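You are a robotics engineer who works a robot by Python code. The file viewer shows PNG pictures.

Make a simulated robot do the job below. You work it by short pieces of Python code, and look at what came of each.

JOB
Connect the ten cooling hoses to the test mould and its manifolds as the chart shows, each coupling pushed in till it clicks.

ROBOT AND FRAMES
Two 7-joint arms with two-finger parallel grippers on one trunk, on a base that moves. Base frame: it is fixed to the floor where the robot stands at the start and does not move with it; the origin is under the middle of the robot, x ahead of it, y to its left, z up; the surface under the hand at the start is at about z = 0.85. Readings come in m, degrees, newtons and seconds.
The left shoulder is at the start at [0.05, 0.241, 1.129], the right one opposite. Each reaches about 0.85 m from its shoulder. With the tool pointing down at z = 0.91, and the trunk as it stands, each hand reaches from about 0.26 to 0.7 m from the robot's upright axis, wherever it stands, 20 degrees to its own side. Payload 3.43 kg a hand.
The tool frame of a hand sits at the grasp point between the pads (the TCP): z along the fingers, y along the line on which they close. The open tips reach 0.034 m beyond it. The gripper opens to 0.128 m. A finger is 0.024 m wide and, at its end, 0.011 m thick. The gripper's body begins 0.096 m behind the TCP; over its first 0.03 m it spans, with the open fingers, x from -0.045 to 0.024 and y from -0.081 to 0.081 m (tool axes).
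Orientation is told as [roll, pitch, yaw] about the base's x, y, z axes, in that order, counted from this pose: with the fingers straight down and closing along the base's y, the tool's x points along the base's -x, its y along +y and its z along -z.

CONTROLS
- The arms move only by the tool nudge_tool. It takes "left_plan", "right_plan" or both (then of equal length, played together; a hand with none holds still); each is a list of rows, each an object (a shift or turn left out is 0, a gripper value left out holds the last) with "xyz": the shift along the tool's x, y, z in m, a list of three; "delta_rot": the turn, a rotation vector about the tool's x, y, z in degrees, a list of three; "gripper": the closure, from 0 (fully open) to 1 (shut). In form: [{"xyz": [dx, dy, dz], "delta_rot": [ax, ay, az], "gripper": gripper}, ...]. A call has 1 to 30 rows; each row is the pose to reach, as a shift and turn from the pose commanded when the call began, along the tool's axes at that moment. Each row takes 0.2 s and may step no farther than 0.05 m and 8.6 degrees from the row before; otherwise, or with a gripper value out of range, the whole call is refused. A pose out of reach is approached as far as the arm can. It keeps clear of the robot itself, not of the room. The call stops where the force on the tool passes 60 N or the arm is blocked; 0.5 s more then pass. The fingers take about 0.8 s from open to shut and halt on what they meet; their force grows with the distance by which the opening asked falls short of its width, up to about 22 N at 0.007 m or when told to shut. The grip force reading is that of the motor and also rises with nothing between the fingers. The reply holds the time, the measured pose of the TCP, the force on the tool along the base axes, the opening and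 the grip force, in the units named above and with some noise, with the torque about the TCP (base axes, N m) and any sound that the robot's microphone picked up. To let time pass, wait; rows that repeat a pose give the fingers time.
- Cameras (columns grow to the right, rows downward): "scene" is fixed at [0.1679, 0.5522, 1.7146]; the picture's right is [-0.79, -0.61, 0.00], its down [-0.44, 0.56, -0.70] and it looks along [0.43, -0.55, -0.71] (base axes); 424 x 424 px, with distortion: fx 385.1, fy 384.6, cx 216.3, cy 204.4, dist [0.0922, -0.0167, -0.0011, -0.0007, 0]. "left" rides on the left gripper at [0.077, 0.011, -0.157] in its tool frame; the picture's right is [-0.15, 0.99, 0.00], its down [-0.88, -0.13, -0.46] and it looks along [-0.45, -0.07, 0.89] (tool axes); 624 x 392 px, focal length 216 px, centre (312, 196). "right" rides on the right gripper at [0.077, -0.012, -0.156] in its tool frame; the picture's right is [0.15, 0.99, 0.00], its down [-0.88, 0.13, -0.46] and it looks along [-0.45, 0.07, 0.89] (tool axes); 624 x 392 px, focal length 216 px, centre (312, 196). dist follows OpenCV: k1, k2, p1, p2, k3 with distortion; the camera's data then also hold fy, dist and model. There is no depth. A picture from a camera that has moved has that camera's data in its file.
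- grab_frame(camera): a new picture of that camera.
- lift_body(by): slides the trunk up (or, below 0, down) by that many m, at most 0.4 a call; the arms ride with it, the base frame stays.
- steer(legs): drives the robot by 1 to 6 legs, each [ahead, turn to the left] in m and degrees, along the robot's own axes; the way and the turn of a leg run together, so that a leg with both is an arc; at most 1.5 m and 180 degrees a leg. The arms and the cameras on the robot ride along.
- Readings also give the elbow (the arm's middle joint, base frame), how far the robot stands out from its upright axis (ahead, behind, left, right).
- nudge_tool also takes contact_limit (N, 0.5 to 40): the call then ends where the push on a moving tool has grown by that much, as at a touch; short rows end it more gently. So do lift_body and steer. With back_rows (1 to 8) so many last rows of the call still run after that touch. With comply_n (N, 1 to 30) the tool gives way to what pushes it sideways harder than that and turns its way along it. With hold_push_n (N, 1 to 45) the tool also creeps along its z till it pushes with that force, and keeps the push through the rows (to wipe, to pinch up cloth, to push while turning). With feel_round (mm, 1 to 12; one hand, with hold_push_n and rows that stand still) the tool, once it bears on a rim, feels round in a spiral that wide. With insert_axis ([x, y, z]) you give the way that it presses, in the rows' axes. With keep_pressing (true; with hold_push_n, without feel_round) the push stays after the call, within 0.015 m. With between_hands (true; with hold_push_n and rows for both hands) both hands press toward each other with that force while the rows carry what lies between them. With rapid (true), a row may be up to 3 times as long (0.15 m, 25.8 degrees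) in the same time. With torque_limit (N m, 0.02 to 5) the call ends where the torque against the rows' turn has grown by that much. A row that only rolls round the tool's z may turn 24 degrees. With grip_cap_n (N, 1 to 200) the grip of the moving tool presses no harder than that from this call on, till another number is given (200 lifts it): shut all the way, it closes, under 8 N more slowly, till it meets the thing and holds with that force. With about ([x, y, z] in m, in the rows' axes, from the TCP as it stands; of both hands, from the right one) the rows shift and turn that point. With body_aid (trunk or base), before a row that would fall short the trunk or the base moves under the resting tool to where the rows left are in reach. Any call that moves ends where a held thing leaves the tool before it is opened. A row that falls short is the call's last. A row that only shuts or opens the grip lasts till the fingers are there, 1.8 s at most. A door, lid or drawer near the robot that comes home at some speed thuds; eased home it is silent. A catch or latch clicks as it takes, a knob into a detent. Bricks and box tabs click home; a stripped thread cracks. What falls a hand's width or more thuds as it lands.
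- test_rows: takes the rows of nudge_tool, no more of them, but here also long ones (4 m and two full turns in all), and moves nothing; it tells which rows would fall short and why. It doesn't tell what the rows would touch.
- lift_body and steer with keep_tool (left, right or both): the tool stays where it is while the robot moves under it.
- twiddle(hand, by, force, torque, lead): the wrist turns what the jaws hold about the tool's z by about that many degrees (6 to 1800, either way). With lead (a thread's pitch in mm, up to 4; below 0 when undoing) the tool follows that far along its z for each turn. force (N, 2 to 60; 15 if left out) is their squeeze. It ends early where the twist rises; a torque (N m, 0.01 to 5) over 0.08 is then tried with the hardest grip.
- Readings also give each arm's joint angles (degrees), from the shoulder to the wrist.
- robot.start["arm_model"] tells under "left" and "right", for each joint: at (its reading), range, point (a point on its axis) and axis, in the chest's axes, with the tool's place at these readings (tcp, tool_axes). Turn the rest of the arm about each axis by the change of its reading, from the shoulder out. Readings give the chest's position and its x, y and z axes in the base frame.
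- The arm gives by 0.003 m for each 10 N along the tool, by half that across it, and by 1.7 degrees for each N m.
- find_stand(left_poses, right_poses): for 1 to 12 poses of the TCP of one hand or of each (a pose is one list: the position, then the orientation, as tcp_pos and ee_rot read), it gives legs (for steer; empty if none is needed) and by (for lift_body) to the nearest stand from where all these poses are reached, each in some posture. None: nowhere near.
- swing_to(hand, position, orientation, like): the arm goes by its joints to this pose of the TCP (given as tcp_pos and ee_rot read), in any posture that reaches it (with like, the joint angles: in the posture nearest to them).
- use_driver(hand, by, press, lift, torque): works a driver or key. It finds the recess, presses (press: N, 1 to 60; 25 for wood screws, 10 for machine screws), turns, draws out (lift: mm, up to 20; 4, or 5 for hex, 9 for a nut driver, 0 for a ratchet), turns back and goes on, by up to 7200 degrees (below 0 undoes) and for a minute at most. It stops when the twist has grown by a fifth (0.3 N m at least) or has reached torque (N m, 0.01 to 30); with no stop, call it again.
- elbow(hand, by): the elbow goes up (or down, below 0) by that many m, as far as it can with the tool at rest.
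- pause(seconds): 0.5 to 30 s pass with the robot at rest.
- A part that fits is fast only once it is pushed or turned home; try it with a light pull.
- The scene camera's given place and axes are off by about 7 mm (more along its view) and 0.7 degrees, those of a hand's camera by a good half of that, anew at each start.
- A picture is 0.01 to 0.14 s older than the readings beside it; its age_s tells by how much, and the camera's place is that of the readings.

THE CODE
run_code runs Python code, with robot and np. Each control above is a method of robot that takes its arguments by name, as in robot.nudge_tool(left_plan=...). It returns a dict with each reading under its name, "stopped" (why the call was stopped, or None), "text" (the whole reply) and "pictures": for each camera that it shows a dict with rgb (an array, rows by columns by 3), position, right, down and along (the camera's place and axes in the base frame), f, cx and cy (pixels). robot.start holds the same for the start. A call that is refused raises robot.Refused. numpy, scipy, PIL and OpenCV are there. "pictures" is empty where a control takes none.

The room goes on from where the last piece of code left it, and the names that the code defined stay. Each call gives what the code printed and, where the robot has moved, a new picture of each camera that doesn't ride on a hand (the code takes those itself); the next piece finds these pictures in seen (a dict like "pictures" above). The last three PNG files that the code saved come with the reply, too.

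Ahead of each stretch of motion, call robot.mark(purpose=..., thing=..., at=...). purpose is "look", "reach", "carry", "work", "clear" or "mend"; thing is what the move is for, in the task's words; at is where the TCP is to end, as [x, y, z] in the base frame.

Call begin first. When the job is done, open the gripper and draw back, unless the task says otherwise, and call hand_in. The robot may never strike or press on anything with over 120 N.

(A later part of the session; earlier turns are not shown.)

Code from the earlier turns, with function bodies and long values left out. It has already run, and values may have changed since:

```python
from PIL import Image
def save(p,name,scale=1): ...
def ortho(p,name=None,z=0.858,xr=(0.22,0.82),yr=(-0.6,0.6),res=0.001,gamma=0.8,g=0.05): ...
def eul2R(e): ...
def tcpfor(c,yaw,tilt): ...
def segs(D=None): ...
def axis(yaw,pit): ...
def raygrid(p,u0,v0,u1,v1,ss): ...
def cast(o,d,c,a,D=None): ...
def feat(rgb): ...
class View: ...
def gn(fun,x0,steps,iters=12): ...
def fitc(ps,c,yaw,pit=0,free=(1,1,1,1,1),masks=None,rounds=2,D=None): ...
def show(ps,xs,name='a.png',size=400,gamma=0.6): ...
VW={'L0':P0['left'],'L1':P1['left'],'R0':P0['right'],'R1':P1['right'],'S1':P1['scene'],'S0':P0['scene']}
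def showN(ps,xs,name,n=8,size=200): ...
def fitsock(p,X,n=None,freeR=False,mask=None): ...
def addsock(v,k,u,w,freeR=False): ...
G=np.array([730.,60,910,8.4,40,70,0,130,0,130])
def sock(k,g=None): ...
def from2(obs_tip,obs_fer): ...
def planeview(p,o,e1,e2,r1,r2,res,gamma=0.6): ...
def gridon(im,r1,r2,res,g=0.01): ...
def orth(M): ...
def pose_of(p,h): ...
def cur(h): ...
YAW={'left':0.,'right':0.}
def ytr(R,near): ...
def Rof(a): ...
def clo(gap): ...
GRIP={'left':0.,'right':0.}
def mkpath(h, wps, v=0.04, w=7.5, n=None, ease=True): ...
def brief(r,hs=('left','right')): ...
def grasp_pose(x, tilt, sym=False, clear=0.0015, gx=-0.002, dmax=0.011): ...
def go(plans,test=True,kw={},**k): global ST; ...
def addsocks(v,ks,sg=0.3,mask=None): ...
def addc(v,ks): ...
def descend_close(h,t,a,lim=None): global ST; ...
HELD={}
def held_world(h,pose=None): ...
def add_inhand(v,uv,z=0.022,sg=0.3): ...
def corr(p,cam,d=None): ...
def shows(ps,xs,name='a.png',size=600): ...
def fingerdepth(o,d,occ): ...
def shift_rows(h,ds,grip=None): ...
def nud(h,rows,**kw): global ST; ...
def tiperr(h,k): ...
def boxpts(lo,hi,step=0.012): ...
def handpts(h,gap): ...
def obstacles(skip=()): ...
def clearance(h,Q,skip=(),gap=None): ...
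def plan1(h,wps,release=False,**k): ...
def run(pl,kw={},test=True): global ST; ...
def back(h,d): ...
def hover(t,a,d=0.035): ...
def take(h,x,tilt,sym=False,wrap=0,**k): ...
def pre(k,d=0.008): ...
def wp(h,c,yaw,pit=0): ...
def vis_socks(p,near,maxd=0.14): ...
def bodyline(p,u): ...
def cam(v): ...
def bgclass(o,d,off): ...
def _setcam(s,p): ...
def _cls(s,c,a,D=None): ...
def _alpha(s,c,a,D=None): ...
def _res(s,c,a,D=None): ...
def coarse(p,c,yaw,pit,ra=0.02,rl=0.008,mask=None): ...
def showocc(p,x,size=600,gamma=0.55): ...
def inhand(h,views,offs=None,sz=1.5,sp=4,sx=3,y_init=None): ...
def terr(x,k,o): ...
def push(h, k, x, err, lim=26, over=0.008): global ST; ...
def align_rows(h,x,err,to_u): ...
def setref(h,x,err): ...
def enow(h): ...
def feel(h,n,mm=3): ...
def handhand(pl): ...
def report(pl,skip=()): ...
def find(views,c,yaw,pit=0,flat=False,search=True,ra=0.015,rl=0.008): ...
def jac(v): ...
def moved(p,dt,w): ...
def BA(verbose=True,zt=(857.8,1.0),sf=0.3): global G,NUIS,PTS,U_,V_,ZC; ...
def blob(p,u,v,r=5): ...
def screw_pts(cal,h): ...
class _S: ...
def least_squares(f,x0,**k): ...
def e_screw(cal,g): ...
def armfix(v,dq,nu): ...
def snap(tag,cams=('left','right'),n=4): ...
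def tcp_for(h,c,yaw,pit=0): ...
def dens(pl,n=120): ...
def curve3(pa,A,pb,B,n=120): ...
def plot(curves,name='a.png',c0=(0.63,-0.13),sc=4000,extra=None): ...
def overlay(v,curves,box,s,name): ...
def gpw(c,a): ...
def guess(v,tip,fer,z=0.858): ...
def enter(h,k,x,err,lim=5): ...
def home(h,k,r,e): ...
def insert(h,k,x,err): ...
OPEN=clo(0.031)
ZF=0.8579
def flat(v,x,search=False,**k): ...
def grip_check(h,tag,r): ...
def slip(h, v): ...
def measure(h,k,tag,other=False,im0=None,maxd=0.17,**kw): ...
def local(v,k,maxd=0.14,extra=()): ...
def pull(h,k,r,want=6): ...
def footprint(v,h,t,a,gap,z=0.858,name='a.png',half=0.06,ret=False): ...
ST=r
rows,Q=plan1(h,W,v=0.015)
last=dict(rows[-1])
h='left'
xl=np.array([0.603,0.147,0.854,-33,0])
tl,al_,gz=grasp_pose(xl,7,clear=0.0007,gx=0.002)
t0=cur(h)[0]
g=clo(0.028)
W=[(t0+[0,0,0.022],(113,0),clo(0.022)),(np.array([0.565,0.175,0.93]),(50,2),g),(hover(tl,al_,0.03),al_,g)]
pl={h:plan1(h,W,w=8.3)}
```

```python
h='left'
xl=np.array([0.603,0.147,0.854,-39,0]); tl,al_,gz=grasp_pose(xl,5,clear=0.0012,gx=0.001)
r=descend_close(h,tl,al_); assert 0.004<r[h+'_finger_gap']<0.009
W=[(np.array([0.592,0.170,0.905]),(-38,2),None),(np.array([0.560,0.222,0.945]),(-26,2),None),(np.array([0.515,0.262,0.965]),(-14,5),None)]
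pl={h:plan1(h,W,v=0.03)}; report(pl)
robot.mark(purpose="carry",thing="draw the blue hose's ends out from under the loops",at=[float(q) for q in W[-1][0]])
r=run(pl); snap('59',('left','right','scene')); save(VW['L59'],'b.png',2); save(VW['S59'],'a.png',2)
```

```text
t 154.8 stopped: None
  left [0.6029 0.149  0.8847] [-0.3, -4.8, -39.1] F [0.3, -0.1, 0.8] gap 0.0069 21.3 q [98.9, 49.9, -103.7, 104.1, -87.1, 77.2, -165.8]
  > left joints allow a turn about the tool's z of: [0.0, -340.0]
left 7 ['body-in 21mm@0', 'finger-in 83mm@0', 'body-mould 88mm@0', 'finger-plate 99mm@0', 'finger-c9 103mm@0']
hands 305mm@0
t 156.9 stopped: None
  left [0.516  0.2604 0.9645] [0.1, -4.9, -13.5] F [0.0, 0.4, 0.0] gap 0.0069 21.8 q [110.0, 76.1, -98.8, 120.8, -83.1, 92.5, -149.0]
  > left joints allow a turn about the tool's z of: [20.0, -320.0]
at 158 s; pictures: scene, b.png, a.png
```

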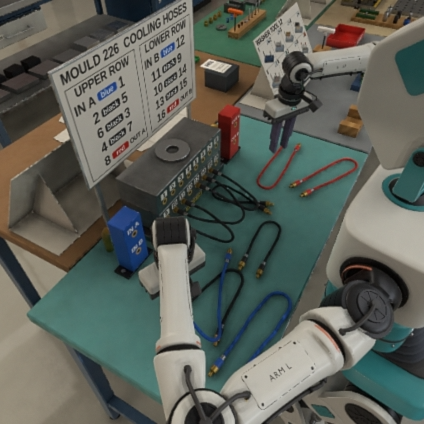

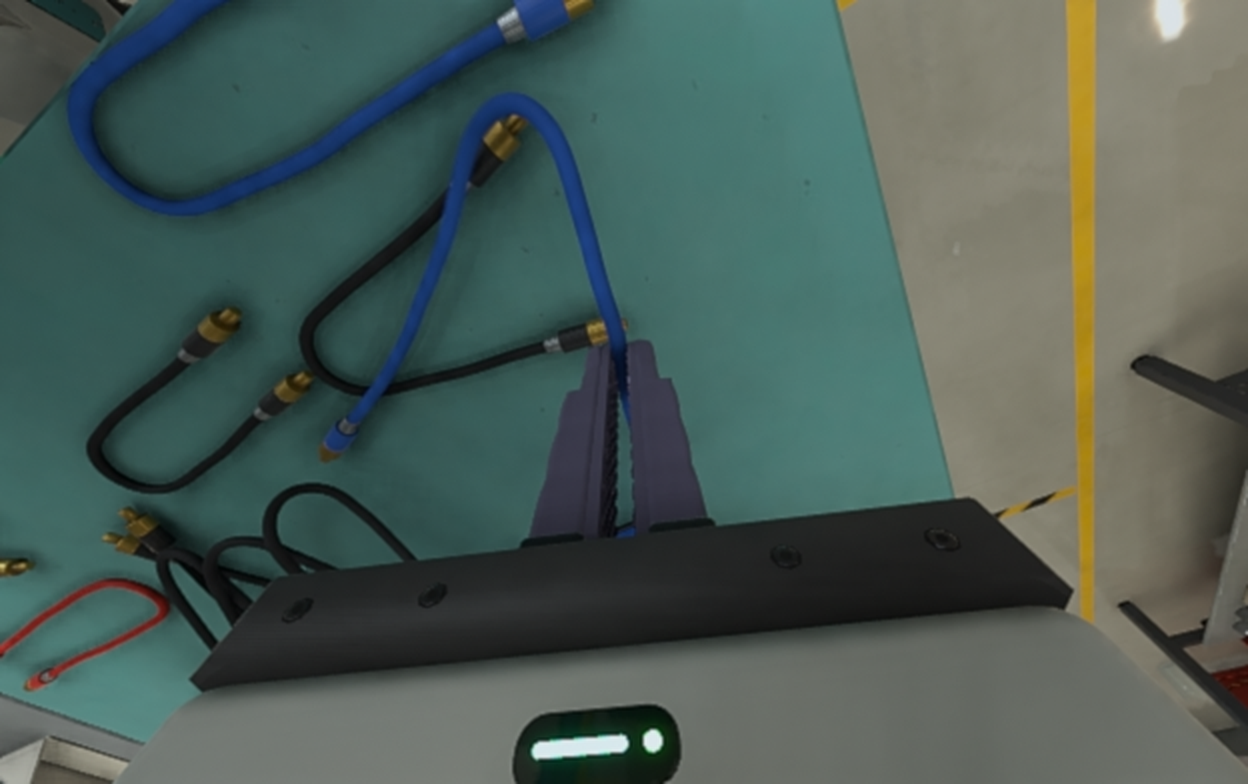

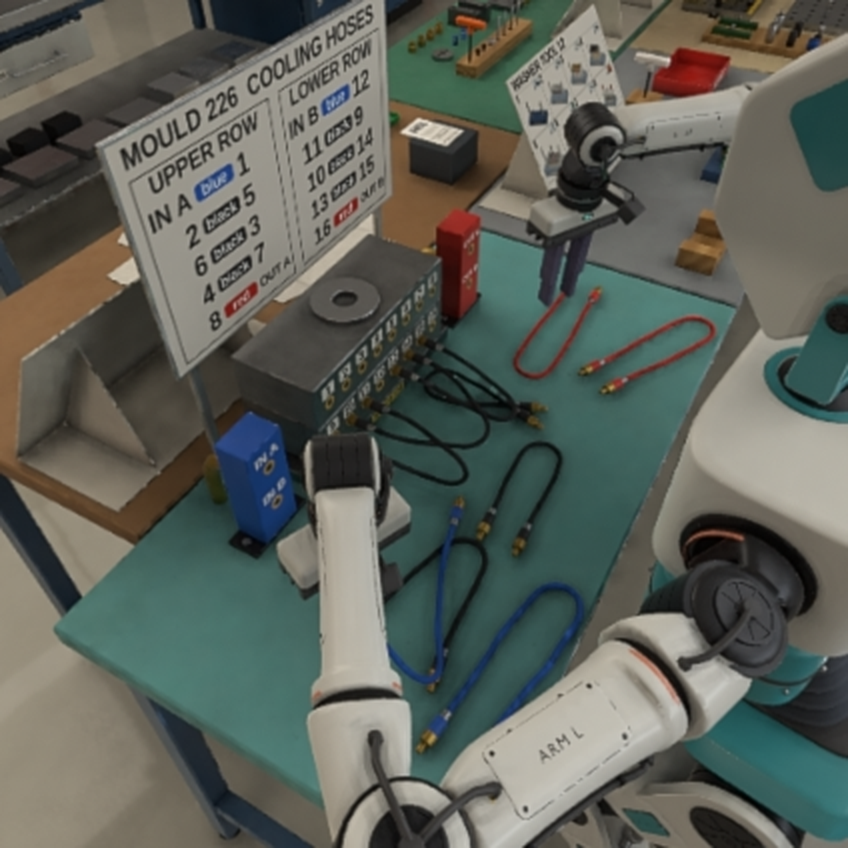

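```python
ortho(cam('L59'),'a.png',z=0.857,xr=(0.36,0.68),yr=(-0.10,0.32),res=0.0004,gamma=0.6,g=0.02)
ortho(cam('S59'),'b.png',z=0.857,xr=(0.36,0.68),yr=(-0.10,0.32),res=0.0004,gamma=0.6,g=0.02)
save(VW['R59'],'c.png',2)
```

```text
at 158 s; pictures: a.png, b.png, c.png
```

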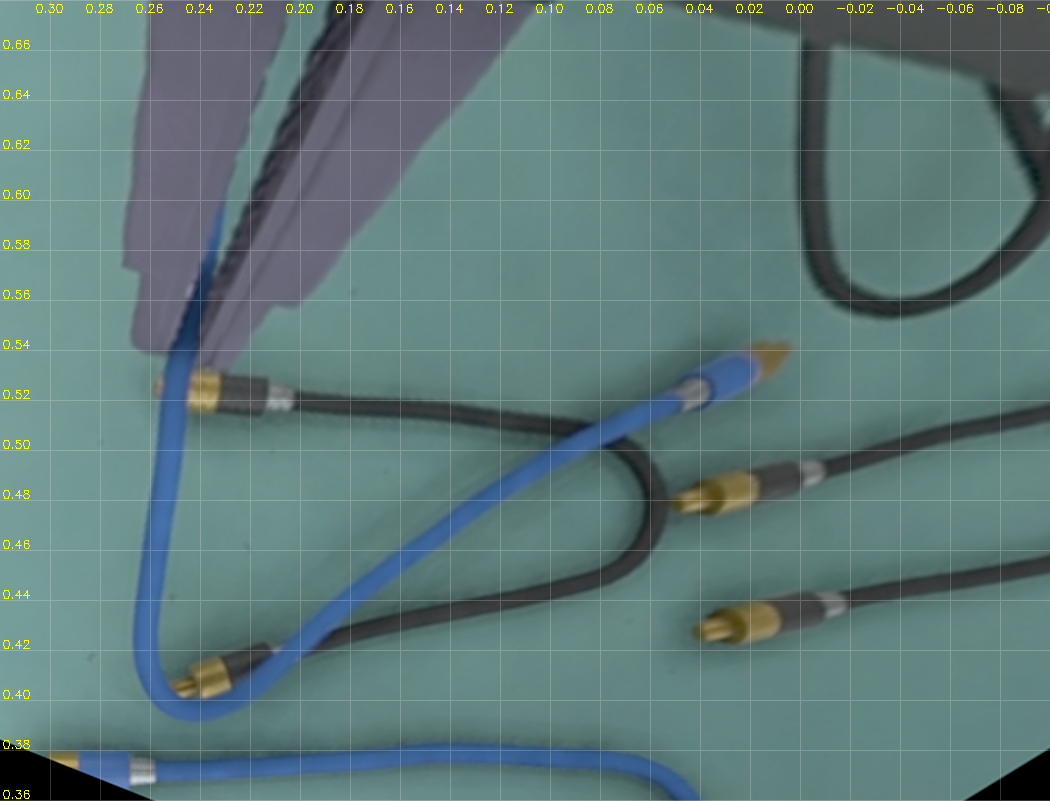

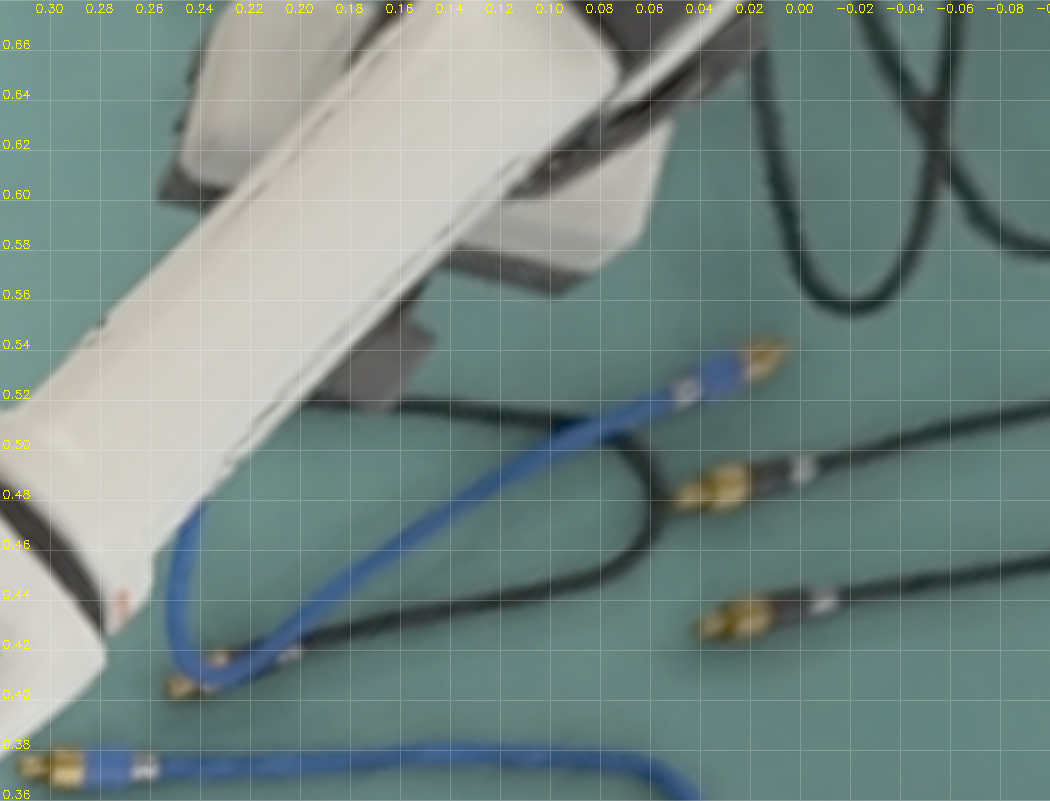

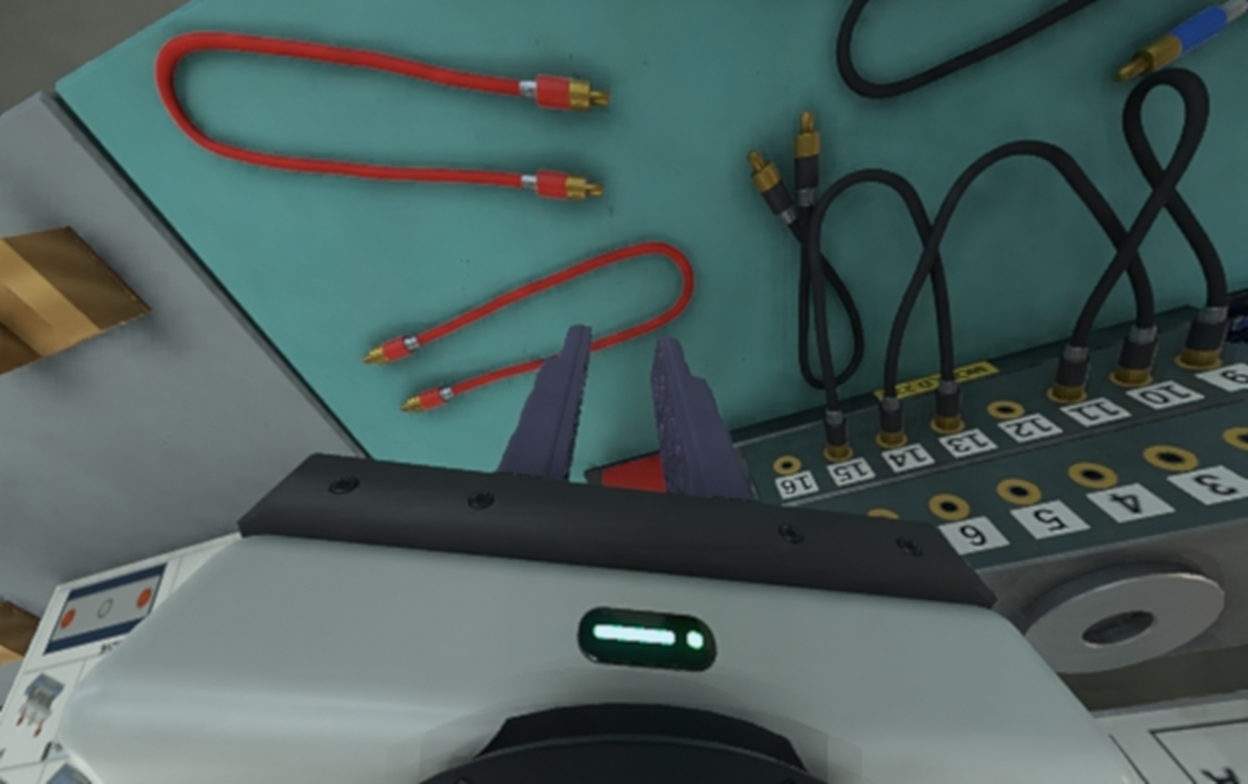

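```python
h='left'
W=[(np.array([0.512,0.288,0.935]),(-11,5),None),(np.array([0.513,0.299,0.900]),(-10,5),None),(np.array([0.514,0.300,0.888]),(-10,5),None)]
rows,Q=plan1(h,W,v=0.025); last=dict(rows[-1]); last['gripper']=OPEN
robot.mark(purpose="carry",thing="lay the blue hose with its coupling toward IN B",at=[float(q) for q in W[-1][0]])
r=run({h:(rows+[last],Q)}); snap('60',('left','right','scene')); save(VW['L60'],'b.png',2); save(VW['R60'],'c.png',2)
ortho(cam('S60'),'a.png',z=0.857,xr=(0.32,0.72),yr=(-0.10,0.40),res=0.0005,gamma=0.6,g=0.02)
```

```text
t 159.3 stopped: None
  left [0.5166 0.3009 0.8887] [0.2, -4.8, -10.2] F [-1.0, 0.1, 0.0] gap 0.0308 0.1 q [100.7, 81.7, -103.3, 118.7, -92.2, 82.6, -153.3]
  > left joints allow a turn about the tool's z of: [20.0, -320.0]
at 160 s; pictures: scene, b.png, c.png, a.png
```

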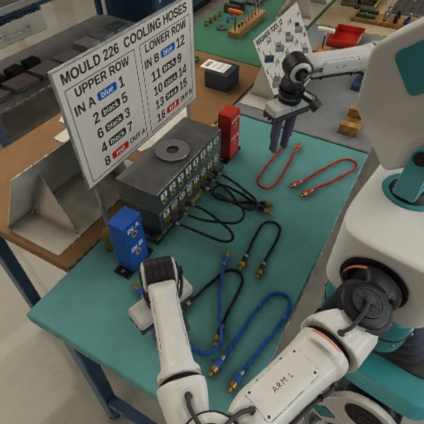

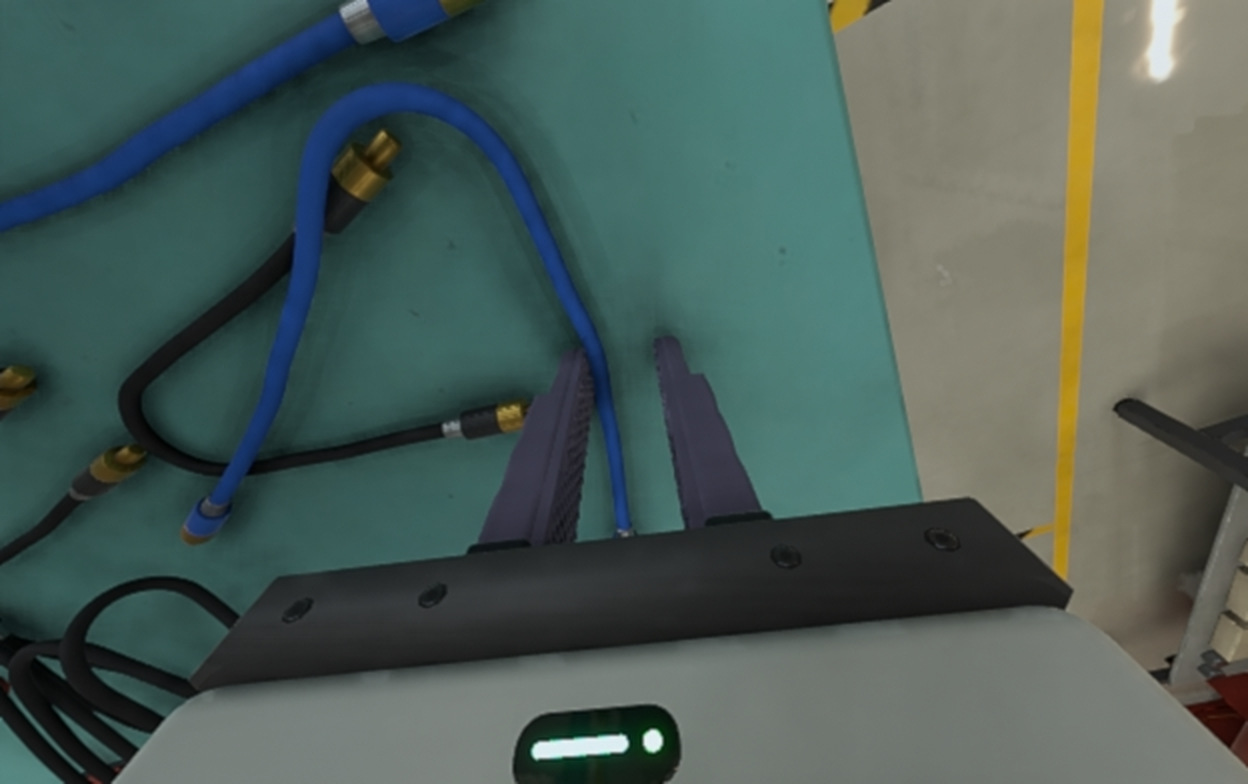

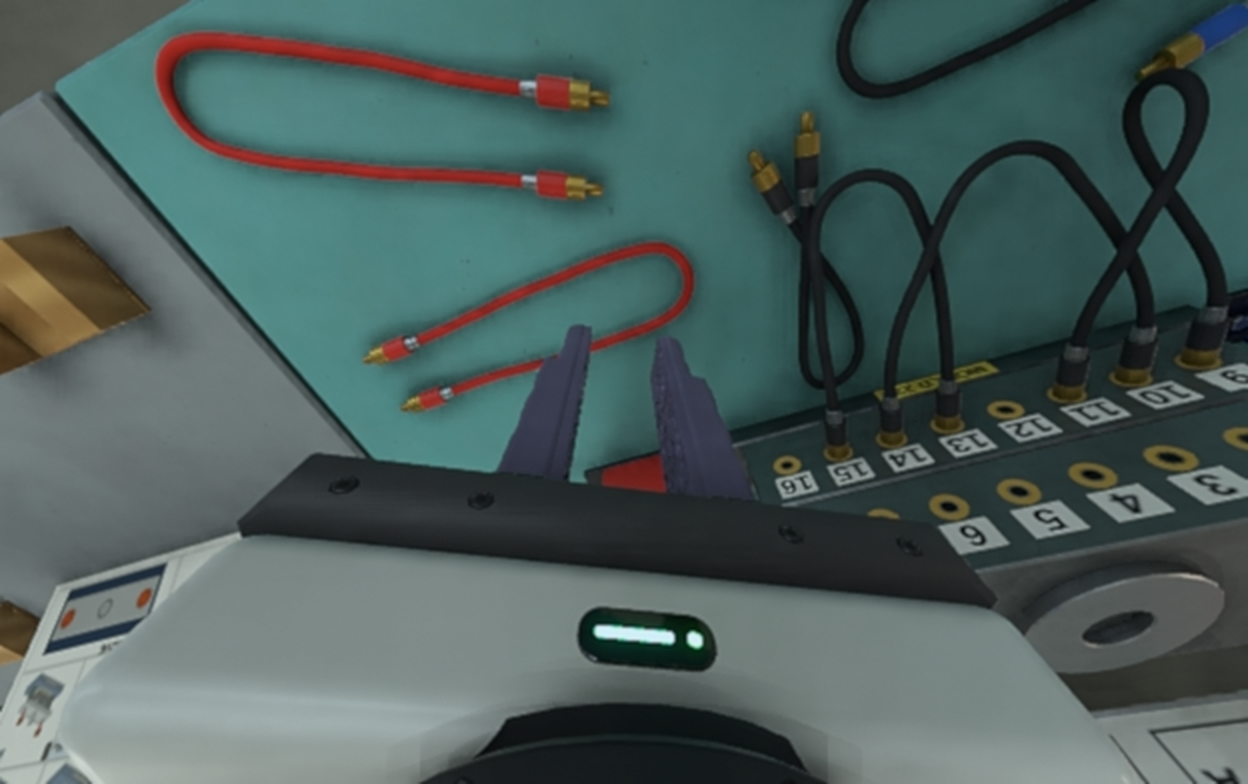

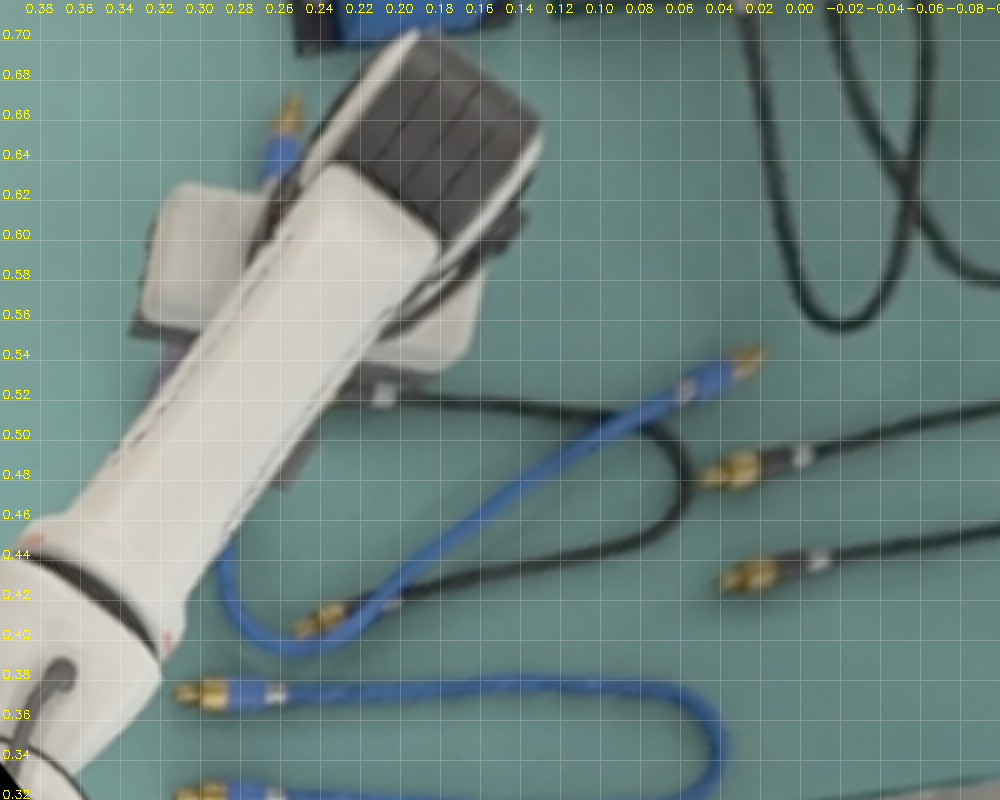

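```python
xa,psa=find(['R60','L60'],np.r_[0.531,0.042,ZF],-63,0,flat=True,search=True)
xb=np.r_[0.641,0.260,ZF,-15,0]
tb,ab,_=grasp_pose(xb,14,clear=0.0007,gx=-0.001); ta,aa,_=grasp_pose(xa,14,clear=0.0007,gx=-0.001)
print(clearance('left',[np.r_[tb,ab,0,OPEN]]),clearance('right',[np.r_[ta,aa,0,OPEN]]))
t0=cur('left')[0]
pl={'left':plan1('left',[(t0+[0.012,-0.002,0.02],(-11,7),None),(hover(tb,ab,0.04),ab,None)]),
    'right':plan1('right',[(np.array([0.54,-0.12,1.0]),(-45,10),None),(hover(ta,aa,0.075)+[-0.005,-0.02,0],aa,None),(hover(ta,aa,0.04),aa,None)])}
report(pl); print(handhand({'left':([0],np.array([np.r_[tb,ab,0,1]])),'right':([0],np.array([np.r_[ta,aa,0,1]]))}))
N=max(len(p[0]) for p in pl.values()); print(robot.test_rows(**{h+'_plan':p[0]+[p[0][-1]]*(N-len(p[0])) for h,p in pl.items()})['text'][:800])
Image.fromarray(np.hstack([showocc(p,xa,400)[:400] for p in psa])).save('a.png')
```

```text
found [  0.5298   0.049    0.8579 -61.254    0.    ] 0.0096
['body-in 49mm@0', 'finger-in 50mm@0', 'body-mould 115mm@0', 'finger-plate 122mm@0', 'body-c9 134mm@0'] ['body-c9 92mm@0', 'body-c10 107mm@0', 'body-mould 111mm@0', 'finger-c9 113mm@0', 'finger-c10 123mm@0']
left 5 ['body-in 59mm@4', 'finger-in 59mm@4', 'body-mould 124mm@4', 'finger-plate 130mm@4', 'finger-mould 157mm@4']
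right 12 ['body-mould 114mm@11', 'finger-c9 116mm@11', 'finger-c10 126mm@11', 'body-c9 126mm@11', 'body-in 129mm@11']
hands 36mm@11
hands 43mm@0
right hand would fall short: row 11, 12 (row 11: the arm would meet the robot's body; short by 0.036 m and 0.0 degrees; no clear posture reaches the last pose from here; it does with the tool turned by [13.0, 7.0, 0.0] degrees about the base axes; with body_aid the robot looks for a place from which the rows are in reach)
at 160 s; pictures: scene, a.png
```

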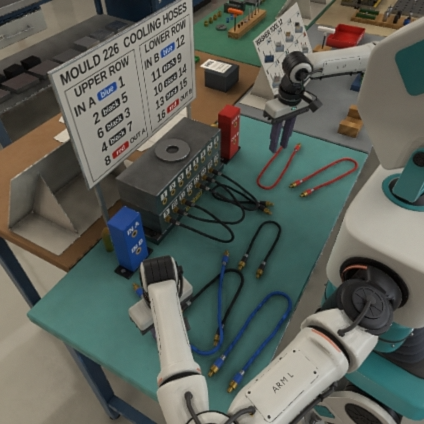

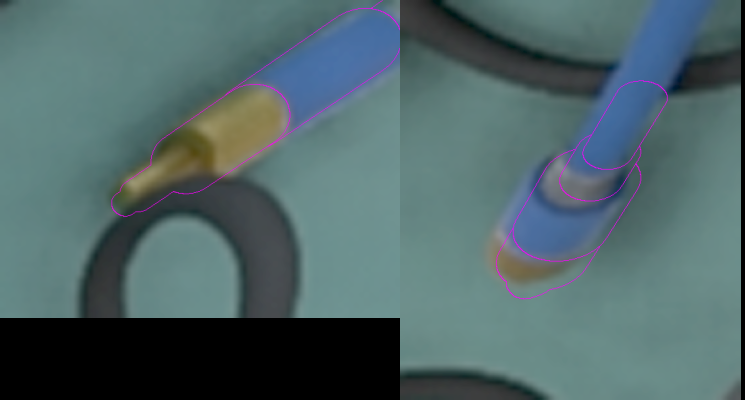

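```python
def tst(d):
    pl={h:plan1(h,w) for h,w in d.items()}; N=max(len(p[0]) for p in pl.values())
    print(handhand(pl),robot.test_rows(**{h+'_plan':p[0]+[p[0][-1]]*(N-len(p[0])) for h,p in pl.items()})['text'][:420])
WR=[(np.array([0.54,-0.12,1.0]),(-45,10),None),(hover(ta,aa,0.075)+[-0.005,-0.02,0],aa,None),(ta,aa,None)]
for lp,la in (((0.63,0.36,0.95),(0,14)),((0.63,0.30,0.92),(0,14)),(tb,ab),(pre('INB',0.005)+[-0.007,0,0.028],(8.4,14))):
    print(lp); tst({'left':[(np.array(lp),la,None)],'right':WR})
```

```text
(0.63, 0.36, 0.95)
hands 115mm@12 right hand would fall short: row 11, 12, 13 (row 11: the arm would meet the robot's body; short by 0.024 m and 1.0 degrees; no clear posture reaches the last pose from here; it does with the tool turned by [13.0, 7.0, 0.0] degrees about the base axes; with body_aid the robot looks for a place from which the rows are in reach)
(0.63, 0.3, 0.92)
hands 63mm@12 right hand would fall short: row 11, 12, 13 (row 11: the arm would meet the robot's body; short by 0.024 m and 1.0 degrees; no clear posture reaches the last pose from here; it does with the tool turned by [13.0, 7.0, 0.0] degrees about the base axes; with body_aid the robot looks for a place from which the rows are in reach)
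[0.6333 0.2621 0.8859]
hands 43mm@12 right hand would fall short: row 11, 12, 13 (row 11: the arm would meet the robot's body; short by 0.024 m and 1.0 degrees; no clear posture reaches the last pose from here; it does with the tool turned by [13.0, 7.0, 0.0] degrees about the base axes; with body_aid the robot looks for a place from which the rows are in reach)
[0.655  0.1904 0.943 ]
hands 4mm@10 right hand would fall short: row 11, 12, 13 (row 11: the arm would meet the robot's body; short by 0.024 m and 1.0 degrees; no clear posture reaches the last pose from here; it does with the tool turned by [13.0, 7.0, 0.0] degrees about the base axes; with body_aid the robot looks for a place from which the rows are in reach)
at 160 s; pictures: scene
```

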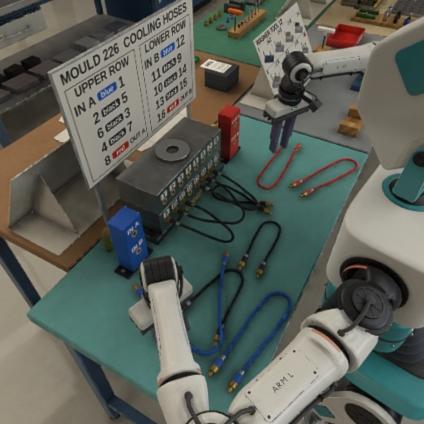

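```python
xa,psa=find(['R60','L60'],np.r_[xa[:2],0.861],xa[3],-6,flat=False,search=False)
Image.fromarray(np.hstack([showocc(p,xa,400)[:400] for p in psa])).save('a.png')
for tl_ in (8,6,4):
    ta,aa,gz=grasp_pose(xa,tl_,clear=0.0007,gx=-0.001); print(tl_,ta,gz)
    WR=[(np.array([0.54,-0.12,1.0]),(-45,6),None),(hover(ta,aa,0.075)+[-0.005,-0.015,0],aa,None),(ta,aa,None),(ta+[-0.012,0.015,0.03],aa,None)]
    tst({'left':[(tb,ab,None)],'right':WR})
```

```text
found [  0.5293   0.0485   0.8594 -60.9357  -3.9017] 0.0085
8 [0.527  0.0526 0.8857] 0.02669999999999998
hands 49mm@13 right hand would fall short: row 14 (row 14: the arm would meet the robot's body; short by 0.008 m and 0.0 degrees; no clear posture reaches the last pose from here; it does with the tool turned by [4.0, 14.0, -1.0] degrees about the base axes; with body_aid the robot looks for a place from which the rows are in reach)
6 [0.5274 0.0518 0.8855] 0.026399999999999983
hands 53mm@13 every row is in reach
4 [0.5279 0.051  0.8853] 0.025999999999999985
hands 57mm@13 every row is in reach
at 160 s; pictures: scene, a.png
```

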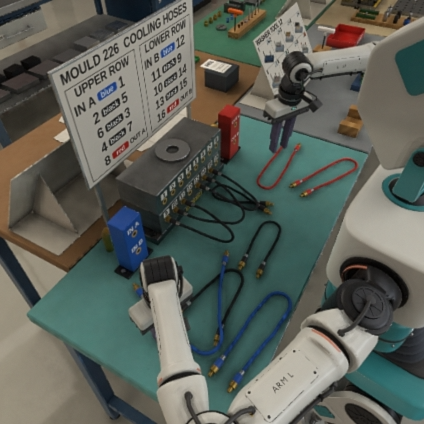

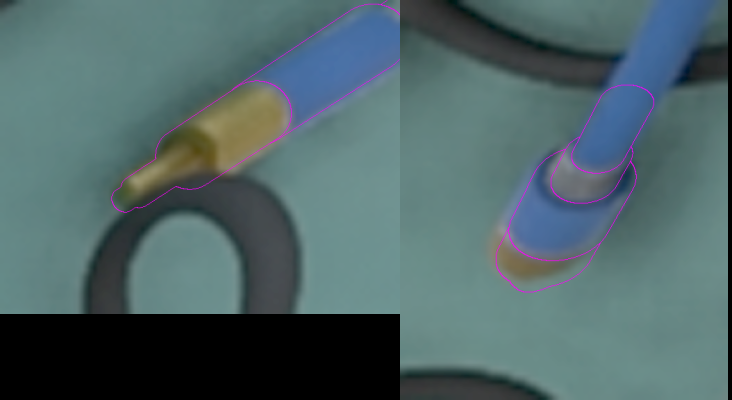

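```python
ta,aa,gz=grasp_pose(xa,6,clear=0.0007,gx=-0.001); t0=cur('left')[0]
pl={'right':plan1('right',[(np.array([0.54,-0.12,1.0]),(-45,6),None),(hover(ta,aa,0.08)+[-0.008,-0.010,0],aa,None),(hover(ta,aa,0.04),aa,None)])}
pl['left']=plan1('left',[(t0+[0.010,-0.002,0.02],(-11,7),None),(hover(tb,ab,0.04),ab,None)],n=8)
report(pl)
robot.mark(purpose="reach",thing="both couplings of the blue hose for IN B-12",at=[float(q) for q in ta])
r=run(pl); snap('61',('left','right')); save(VW['L61'],'b.png',2); save(VW['R61'],'c.png',2)
xb,psb=find(['L61'],np.r_[xb[:2],ZF],xb[3],0,flat=True,search=True)
xa,psa=find(['R61','R60'],xa[:3],xa[3],xa[4],flat=False,search=False)
Image.fromarray(np.hstack([showocc(psb[0],xb,400)[:400],showocc(psa[0],xa,400)[:400],showocc(psa[1],xa,400)[:400]])).save('a.png')
```

```text
right 12 ['body-mould 106mm@11', 'finger-c9 112mm@11', 'body-c9 117mm@11', 'finger-c10 121mm@11', 'body-c10 125mm@11']
left 8 ['body-in 59mm@7', 'finger-in 59mm@7', 'body-mould 124mm@7', 'finger-plate 130mm@7', 'finger-mould 157mm@7']
hands 57mm@11
t 162.9 stopped: None
  right [0.5245 0.0544 0.9253] [-0.3, -5.7, -61.0] F [0.6, 0.4, 0.3] gap 0.0311 0.1 q [108.8, -16.3, -105.5, 71.9, -69.0, 81.8, -35.4]
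  left [0.6246 0.2642 0.9253] [-0.1, -14.2, -14.8] F [-0.3, 0.2, -0.1] gap 0.0305 0.1 q [105.3, 67.1, -104.5, 104.2, -89.6, 74.9, -157.9]
  > left joints allow a turn about the tool's z of: [10.0, -330.0]
  > right joints allow a turn about the tool's z of: [20.0, -140.0]
found [ 0.6523  0.2586  0.8579 -1.7341  0.    ] 0.0047
found [  0.53     0.0496   0.8581 -62.5112  -2.4905] 0.0071
at 163 s; pictures: scene, b.png, c.png, a.png
```

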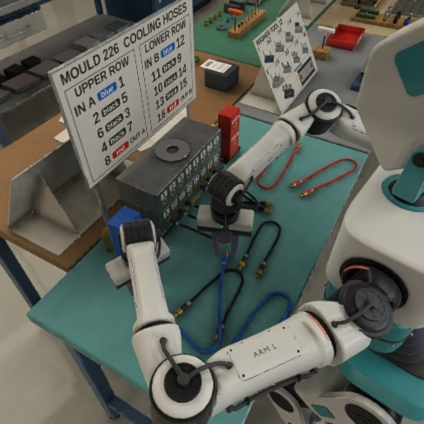

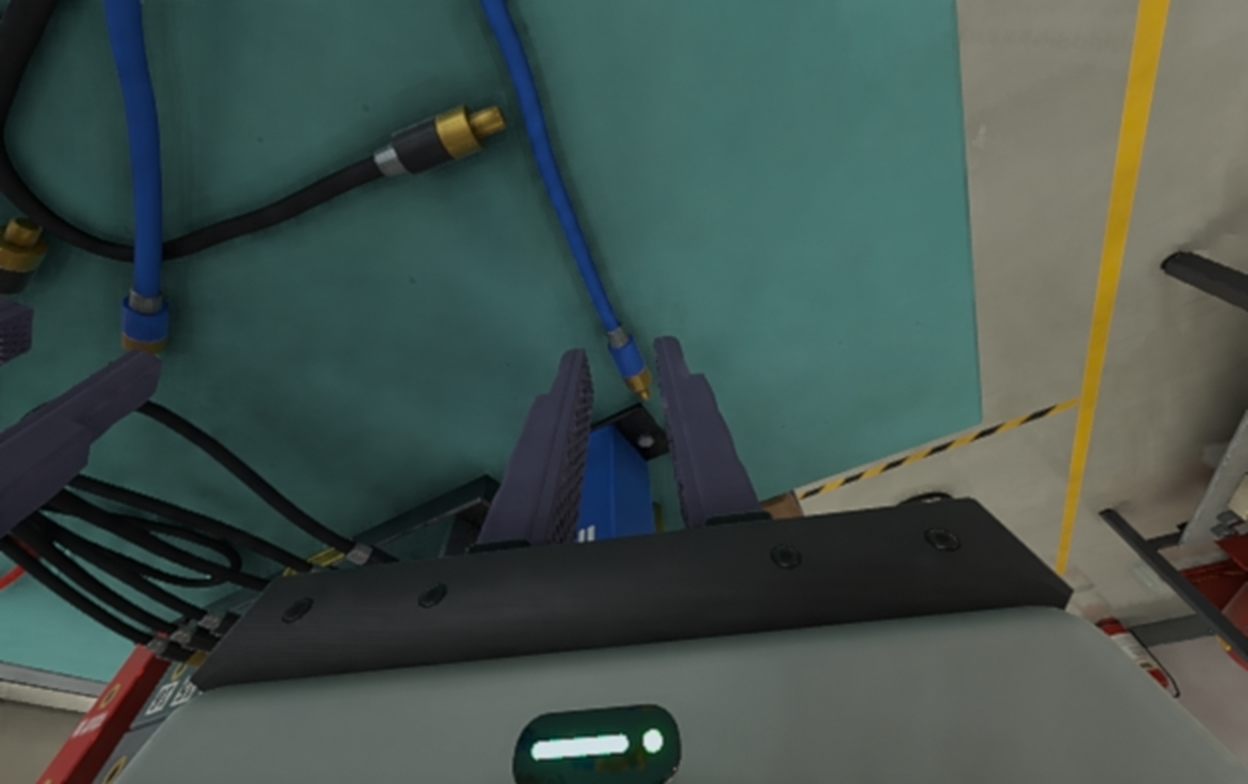

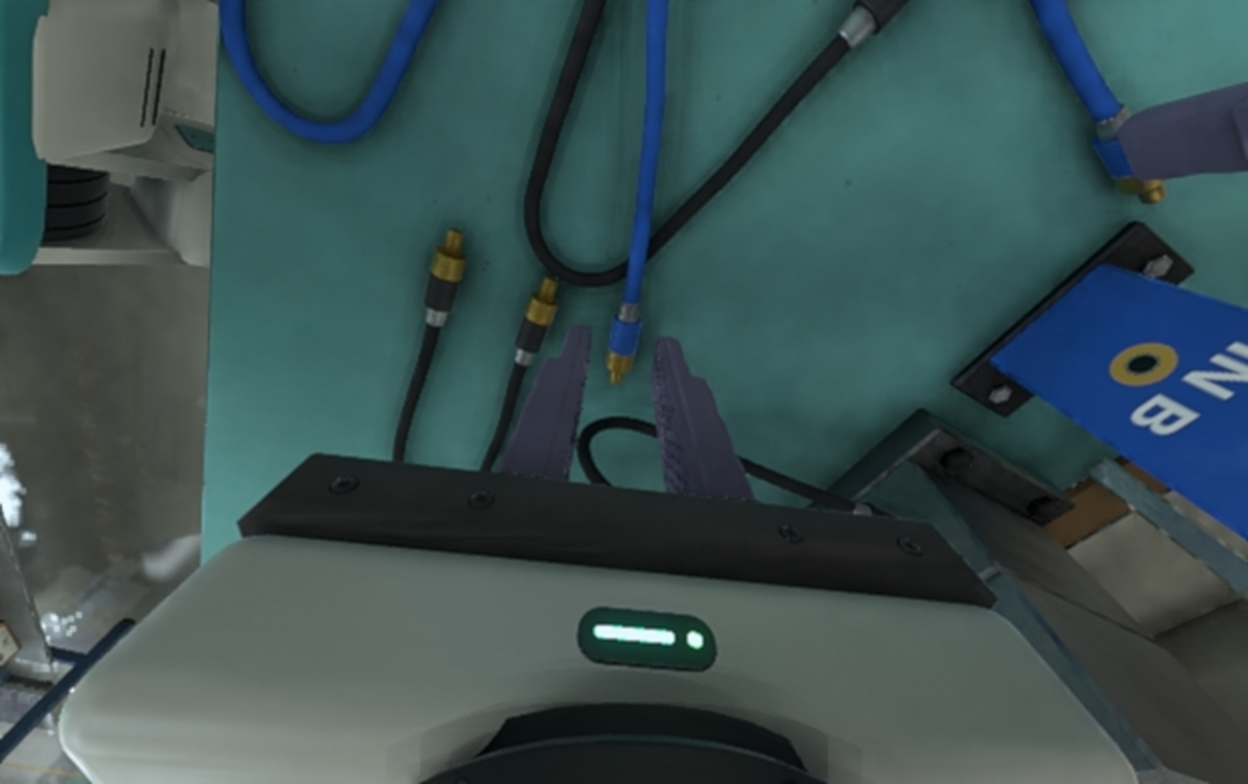

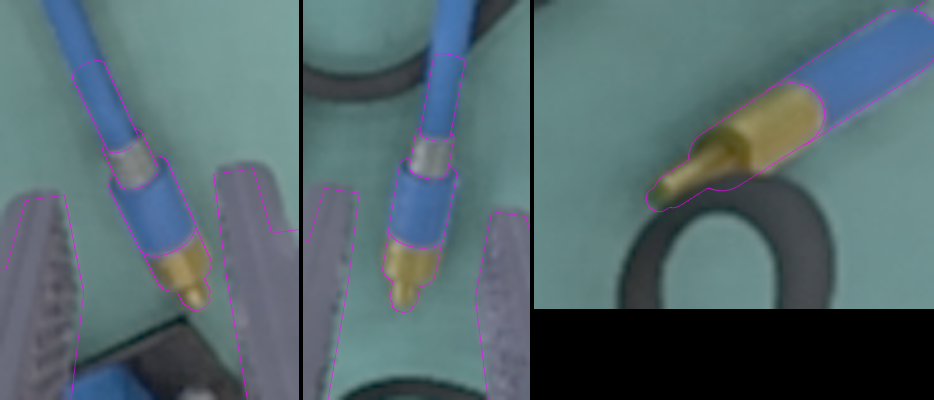

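```python
def take2(d):
    global ST
    P={}; A={}
    for h,(x,tilt) in d.items():
        t,a,gz=grasp_pose(x,tilt,gx=-0.001,clear=0.0007); A[h]=a; P[h]=(t,a)
        print(h,clearance(h,[np.r_[t,a,0,OPEN]])[:2])
    N=max(len(mkpath(h,[(*P[h],None)],v=0.025)[0]) for h in d); args={}
    for h in d:
        rows,Q=mkpath(h,[(*P[h],None)],v=0.025,n=N); last=dict(rows[-1]); last['gripper']=1.0; args[h+'_plan']=rows+[last]
    assert 'every row is in reach' in robot.test_rows(**args)['text']
    r=robot.nudge_tool(**args); ST=r; brief(r,list(d))
    for h,(x,tilt) in d.items():
        GRIP[h]=1.0; YAW[h]=ytr(eul2R(r[h+'_ee_rot']),A[h][0])[0]
        tc,Rc=cur(h); g=Rc.T@(x[:3]-tc); al=Rc.T@axis(*x[3:]); print('in tool',g,al); g[1]=0
        HELD[h]=(g,np.degrees(np.arctan2(al[2],abs(al[0]))),False)
    return r
xa=np.r_[xa[:2],0.8586,xa[3],-2.5]
r=take2({'left':(xb,14),'right':(xa,7)})
imL=grip_check('left','62',r); imR=grip_check('right','62',r); Image.fromarray(np.hstack([imL,imR])).save('a.png')
```

```text
left ['body-in 33mm@0', 'finger-in 33mm@0']
right ['body-c9 84mm@0', 'body-c10 93mm@0']
t 164.5 stopped: None
  left [0.6437 0.2591 0.8861] [0.2, -13.7, -1.6] F [-0.4, -0.3, -0.2] gap 0.0151 21.6 q [101.0, 61.8, -106.5, 101.1, -94.9, 71.7, -141.4]
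  right [0.5283 0.0515 0.8848] [-0.1, -7.1, -62.4] F [-0.1, 0.0, 3.3] gap 0.015 22.0 q [103.5, -17.0, -106.8, 71.7, -74.5, 80.9, -32.5]
  > left joints allow a turn about the tool's z of: [30.0, -310.0]
  > right joints allow a turn about the tool's z of: [30.0, -140.0]
in tool [-0.0016  0.0009  0.0295] [-0.9716 -0.0034  0.2366]
in tool [-0.0016  0.0002  0.0273] [-0.986  -0.002   0.1668]
in hand [-1.6 -0.1 29.5] [13.4  0.3] was [-1.6  0.  29.5] 13.7 0.0069
in hand [-1.4 -0.6 27.3] [10.2 -0.9] was [-1.6  0.  27.3] 9.6 0.0073
at 165 s; pictures: scene, a.png
```

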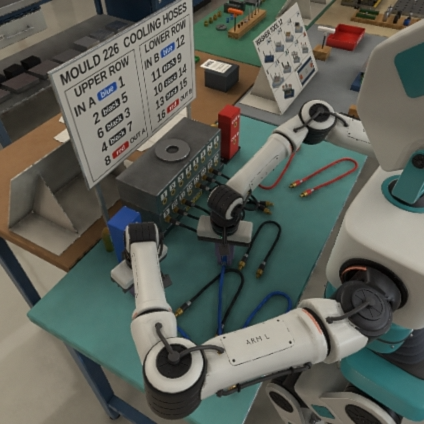

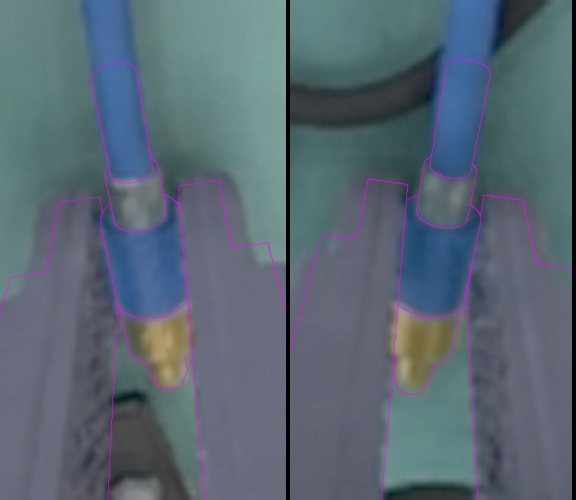

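```python
WR=[wp('right',(0.524,0.058,0.89),-62,2),wp('right',(0.535,0.040,0.955),-54,0),wp('right',(0.60,-0.035,0.975),-24),wp('right',pre(12,0.040)+[0,0,0.030],G[3]-4),wp('right',pre(12,0.014)+[0,0,0.005],G[3]),wp('right',pre(12,0.005),G[3])]
WL=[wp('left',(0.646,0.259,0.89),-1),wp('left',(0.640,0.256,0.945),1),wp('left',(0.640,0.225,0.95),5),wp('left',pre('INB',0.016)+[0,0.002,0.008],G[3]),wp('left',pre('INB',0.005),G[3])]
pR=plan1('right',WR,v=0.035); pl={'right':pR,'left':plan1('left',WL,n=len(pR[0]))}; report(pl)
print(robot.test_rows(left_plan=pl['left'][0],right_plan=pl['right'][0])['text'][:500])
```

```text
right 14 ['finger-c13 14mm@12', 'finger-c11 14mm@13', 'body-mould 19mm@13', 'finger-mould 28mm@13', 'finger-plate 41mm@13']
left 14 ['finger-in 28mm@13', 'body-in 29mm@13', 'body-mould 32mm@13', 'finger-plate 66mm@13', 'finger-mould 83mm@13']
hands 28mm@1
right hand would fall short: row 1, 2 (row 1: the arm would meet the robot's body; short by 0.017 m and 3.0 degrees; another posture of the arm reaches the last pose; with body_aid the robot looks for a place from which the rows are in reach)
at 165 s; pictures: scene
```

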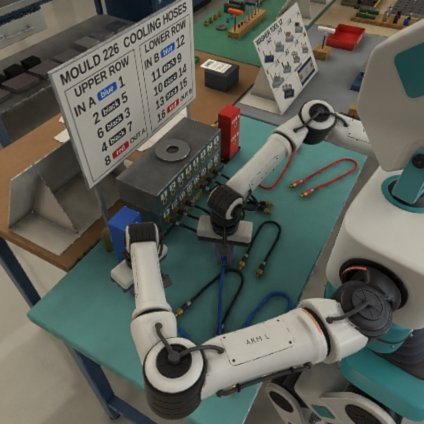

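```python
WR[0]=wp('right',(0.525,0.058,0.89),-62,-6); WR[1]=wp('right',(0.536,0.040,0.955),-54,-6); WR[2]=wp('right',(0.60,-0.035,0.975),-24,-2)
pR=plan1('right',WR,v=0.035); pl={'right':pR,'left':plan1('left',WL,n=len(pR[0]))}; report(pl)
robot.mark(purpose="carry",thing="blue hose to IN B and port 12",at=[float(q) for q in WR[-1][0]])
r=run(pl)
xL,eL=measure('left','INB','63',other=False,im0=imL); A=np.array(Image.open('a.png'))
xR,eR=measure('right',12,'64',other=False,im0=imR); B=np.array(Image.open('a.png')); Image.fromarray(np.hstack([A,B])).save('a.png')
save(VW['L64'],'b.png',2); save(VW['R64'],'c.png',2)
```

```text
right 14 ['finger-c13 14mm@12', 'finger-c11 14mm@13', 'body-mould 19mm@13', 'finger-mould 28mm@13', 'finger-plate 41mm@13']
left 14 ['finger-in 28mm@13', 'body-in 29mm@13', 'body-mould 32mm@13', 'finger-plate 66mm@13', 'finger-mould 83mm@13']
hands 46mm@0
t 167.8 stopped: None
  right [ 0.6912 -0.0591  0.9415] [0.1, -10.7, 8.4] F [1.1, 0.3, 0.3] gap 0.015 22.1 q [100.6, 4.1, -98.9, 66.7, -85.7, 80.5, -125.8]
  left [0.6541 0.1901 0.9406] [-0.3, -13.5, 8.1] F [-0.4, 0.3, 0.9] gap 0.0151 21.9 q [106.2, 51.1, -103.9, 100.6, -91.5, 79.3, -122.6]
  > left joints allow a turn about the tool's z of: [50.0, -290.0]
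  > right joints allow a turn about the tool's z of: [300.0, -40.0]
L63 
slip px [-0.56, -0.09]
as grasped [0.661  0.1927 0.9149 8.1057 0.101 ] [-5.7  2.2 -0.1]
in hand [-1.7 -0.8 29.9] [12.6 -1. ] was [-1.6  0.  29.5] 13.4 0.0088
own view [0.6613 0.1919 0.9145 7.0613 0.9093] [-5.5  0.8  0. ]
R64 16:(-0.0,-0.5)
slip px [-1.13, -0.19]
as grasped [ 0.6981 -0.0583  0.9124  8.3668  0.5174] [-5.4 -1.3 -1.9]
in hand [-1.3 -0.4 27.1] [10.1 -0.6] was [-1.4  0.  27.3] 10.2 0.0063
own view [ 0.698  -0.0587  0.9125  7.7283  0.6433] [-5.6 -2.  -1.7]
at 168 s; pictures: scene, a.png, b.png, c.png
```

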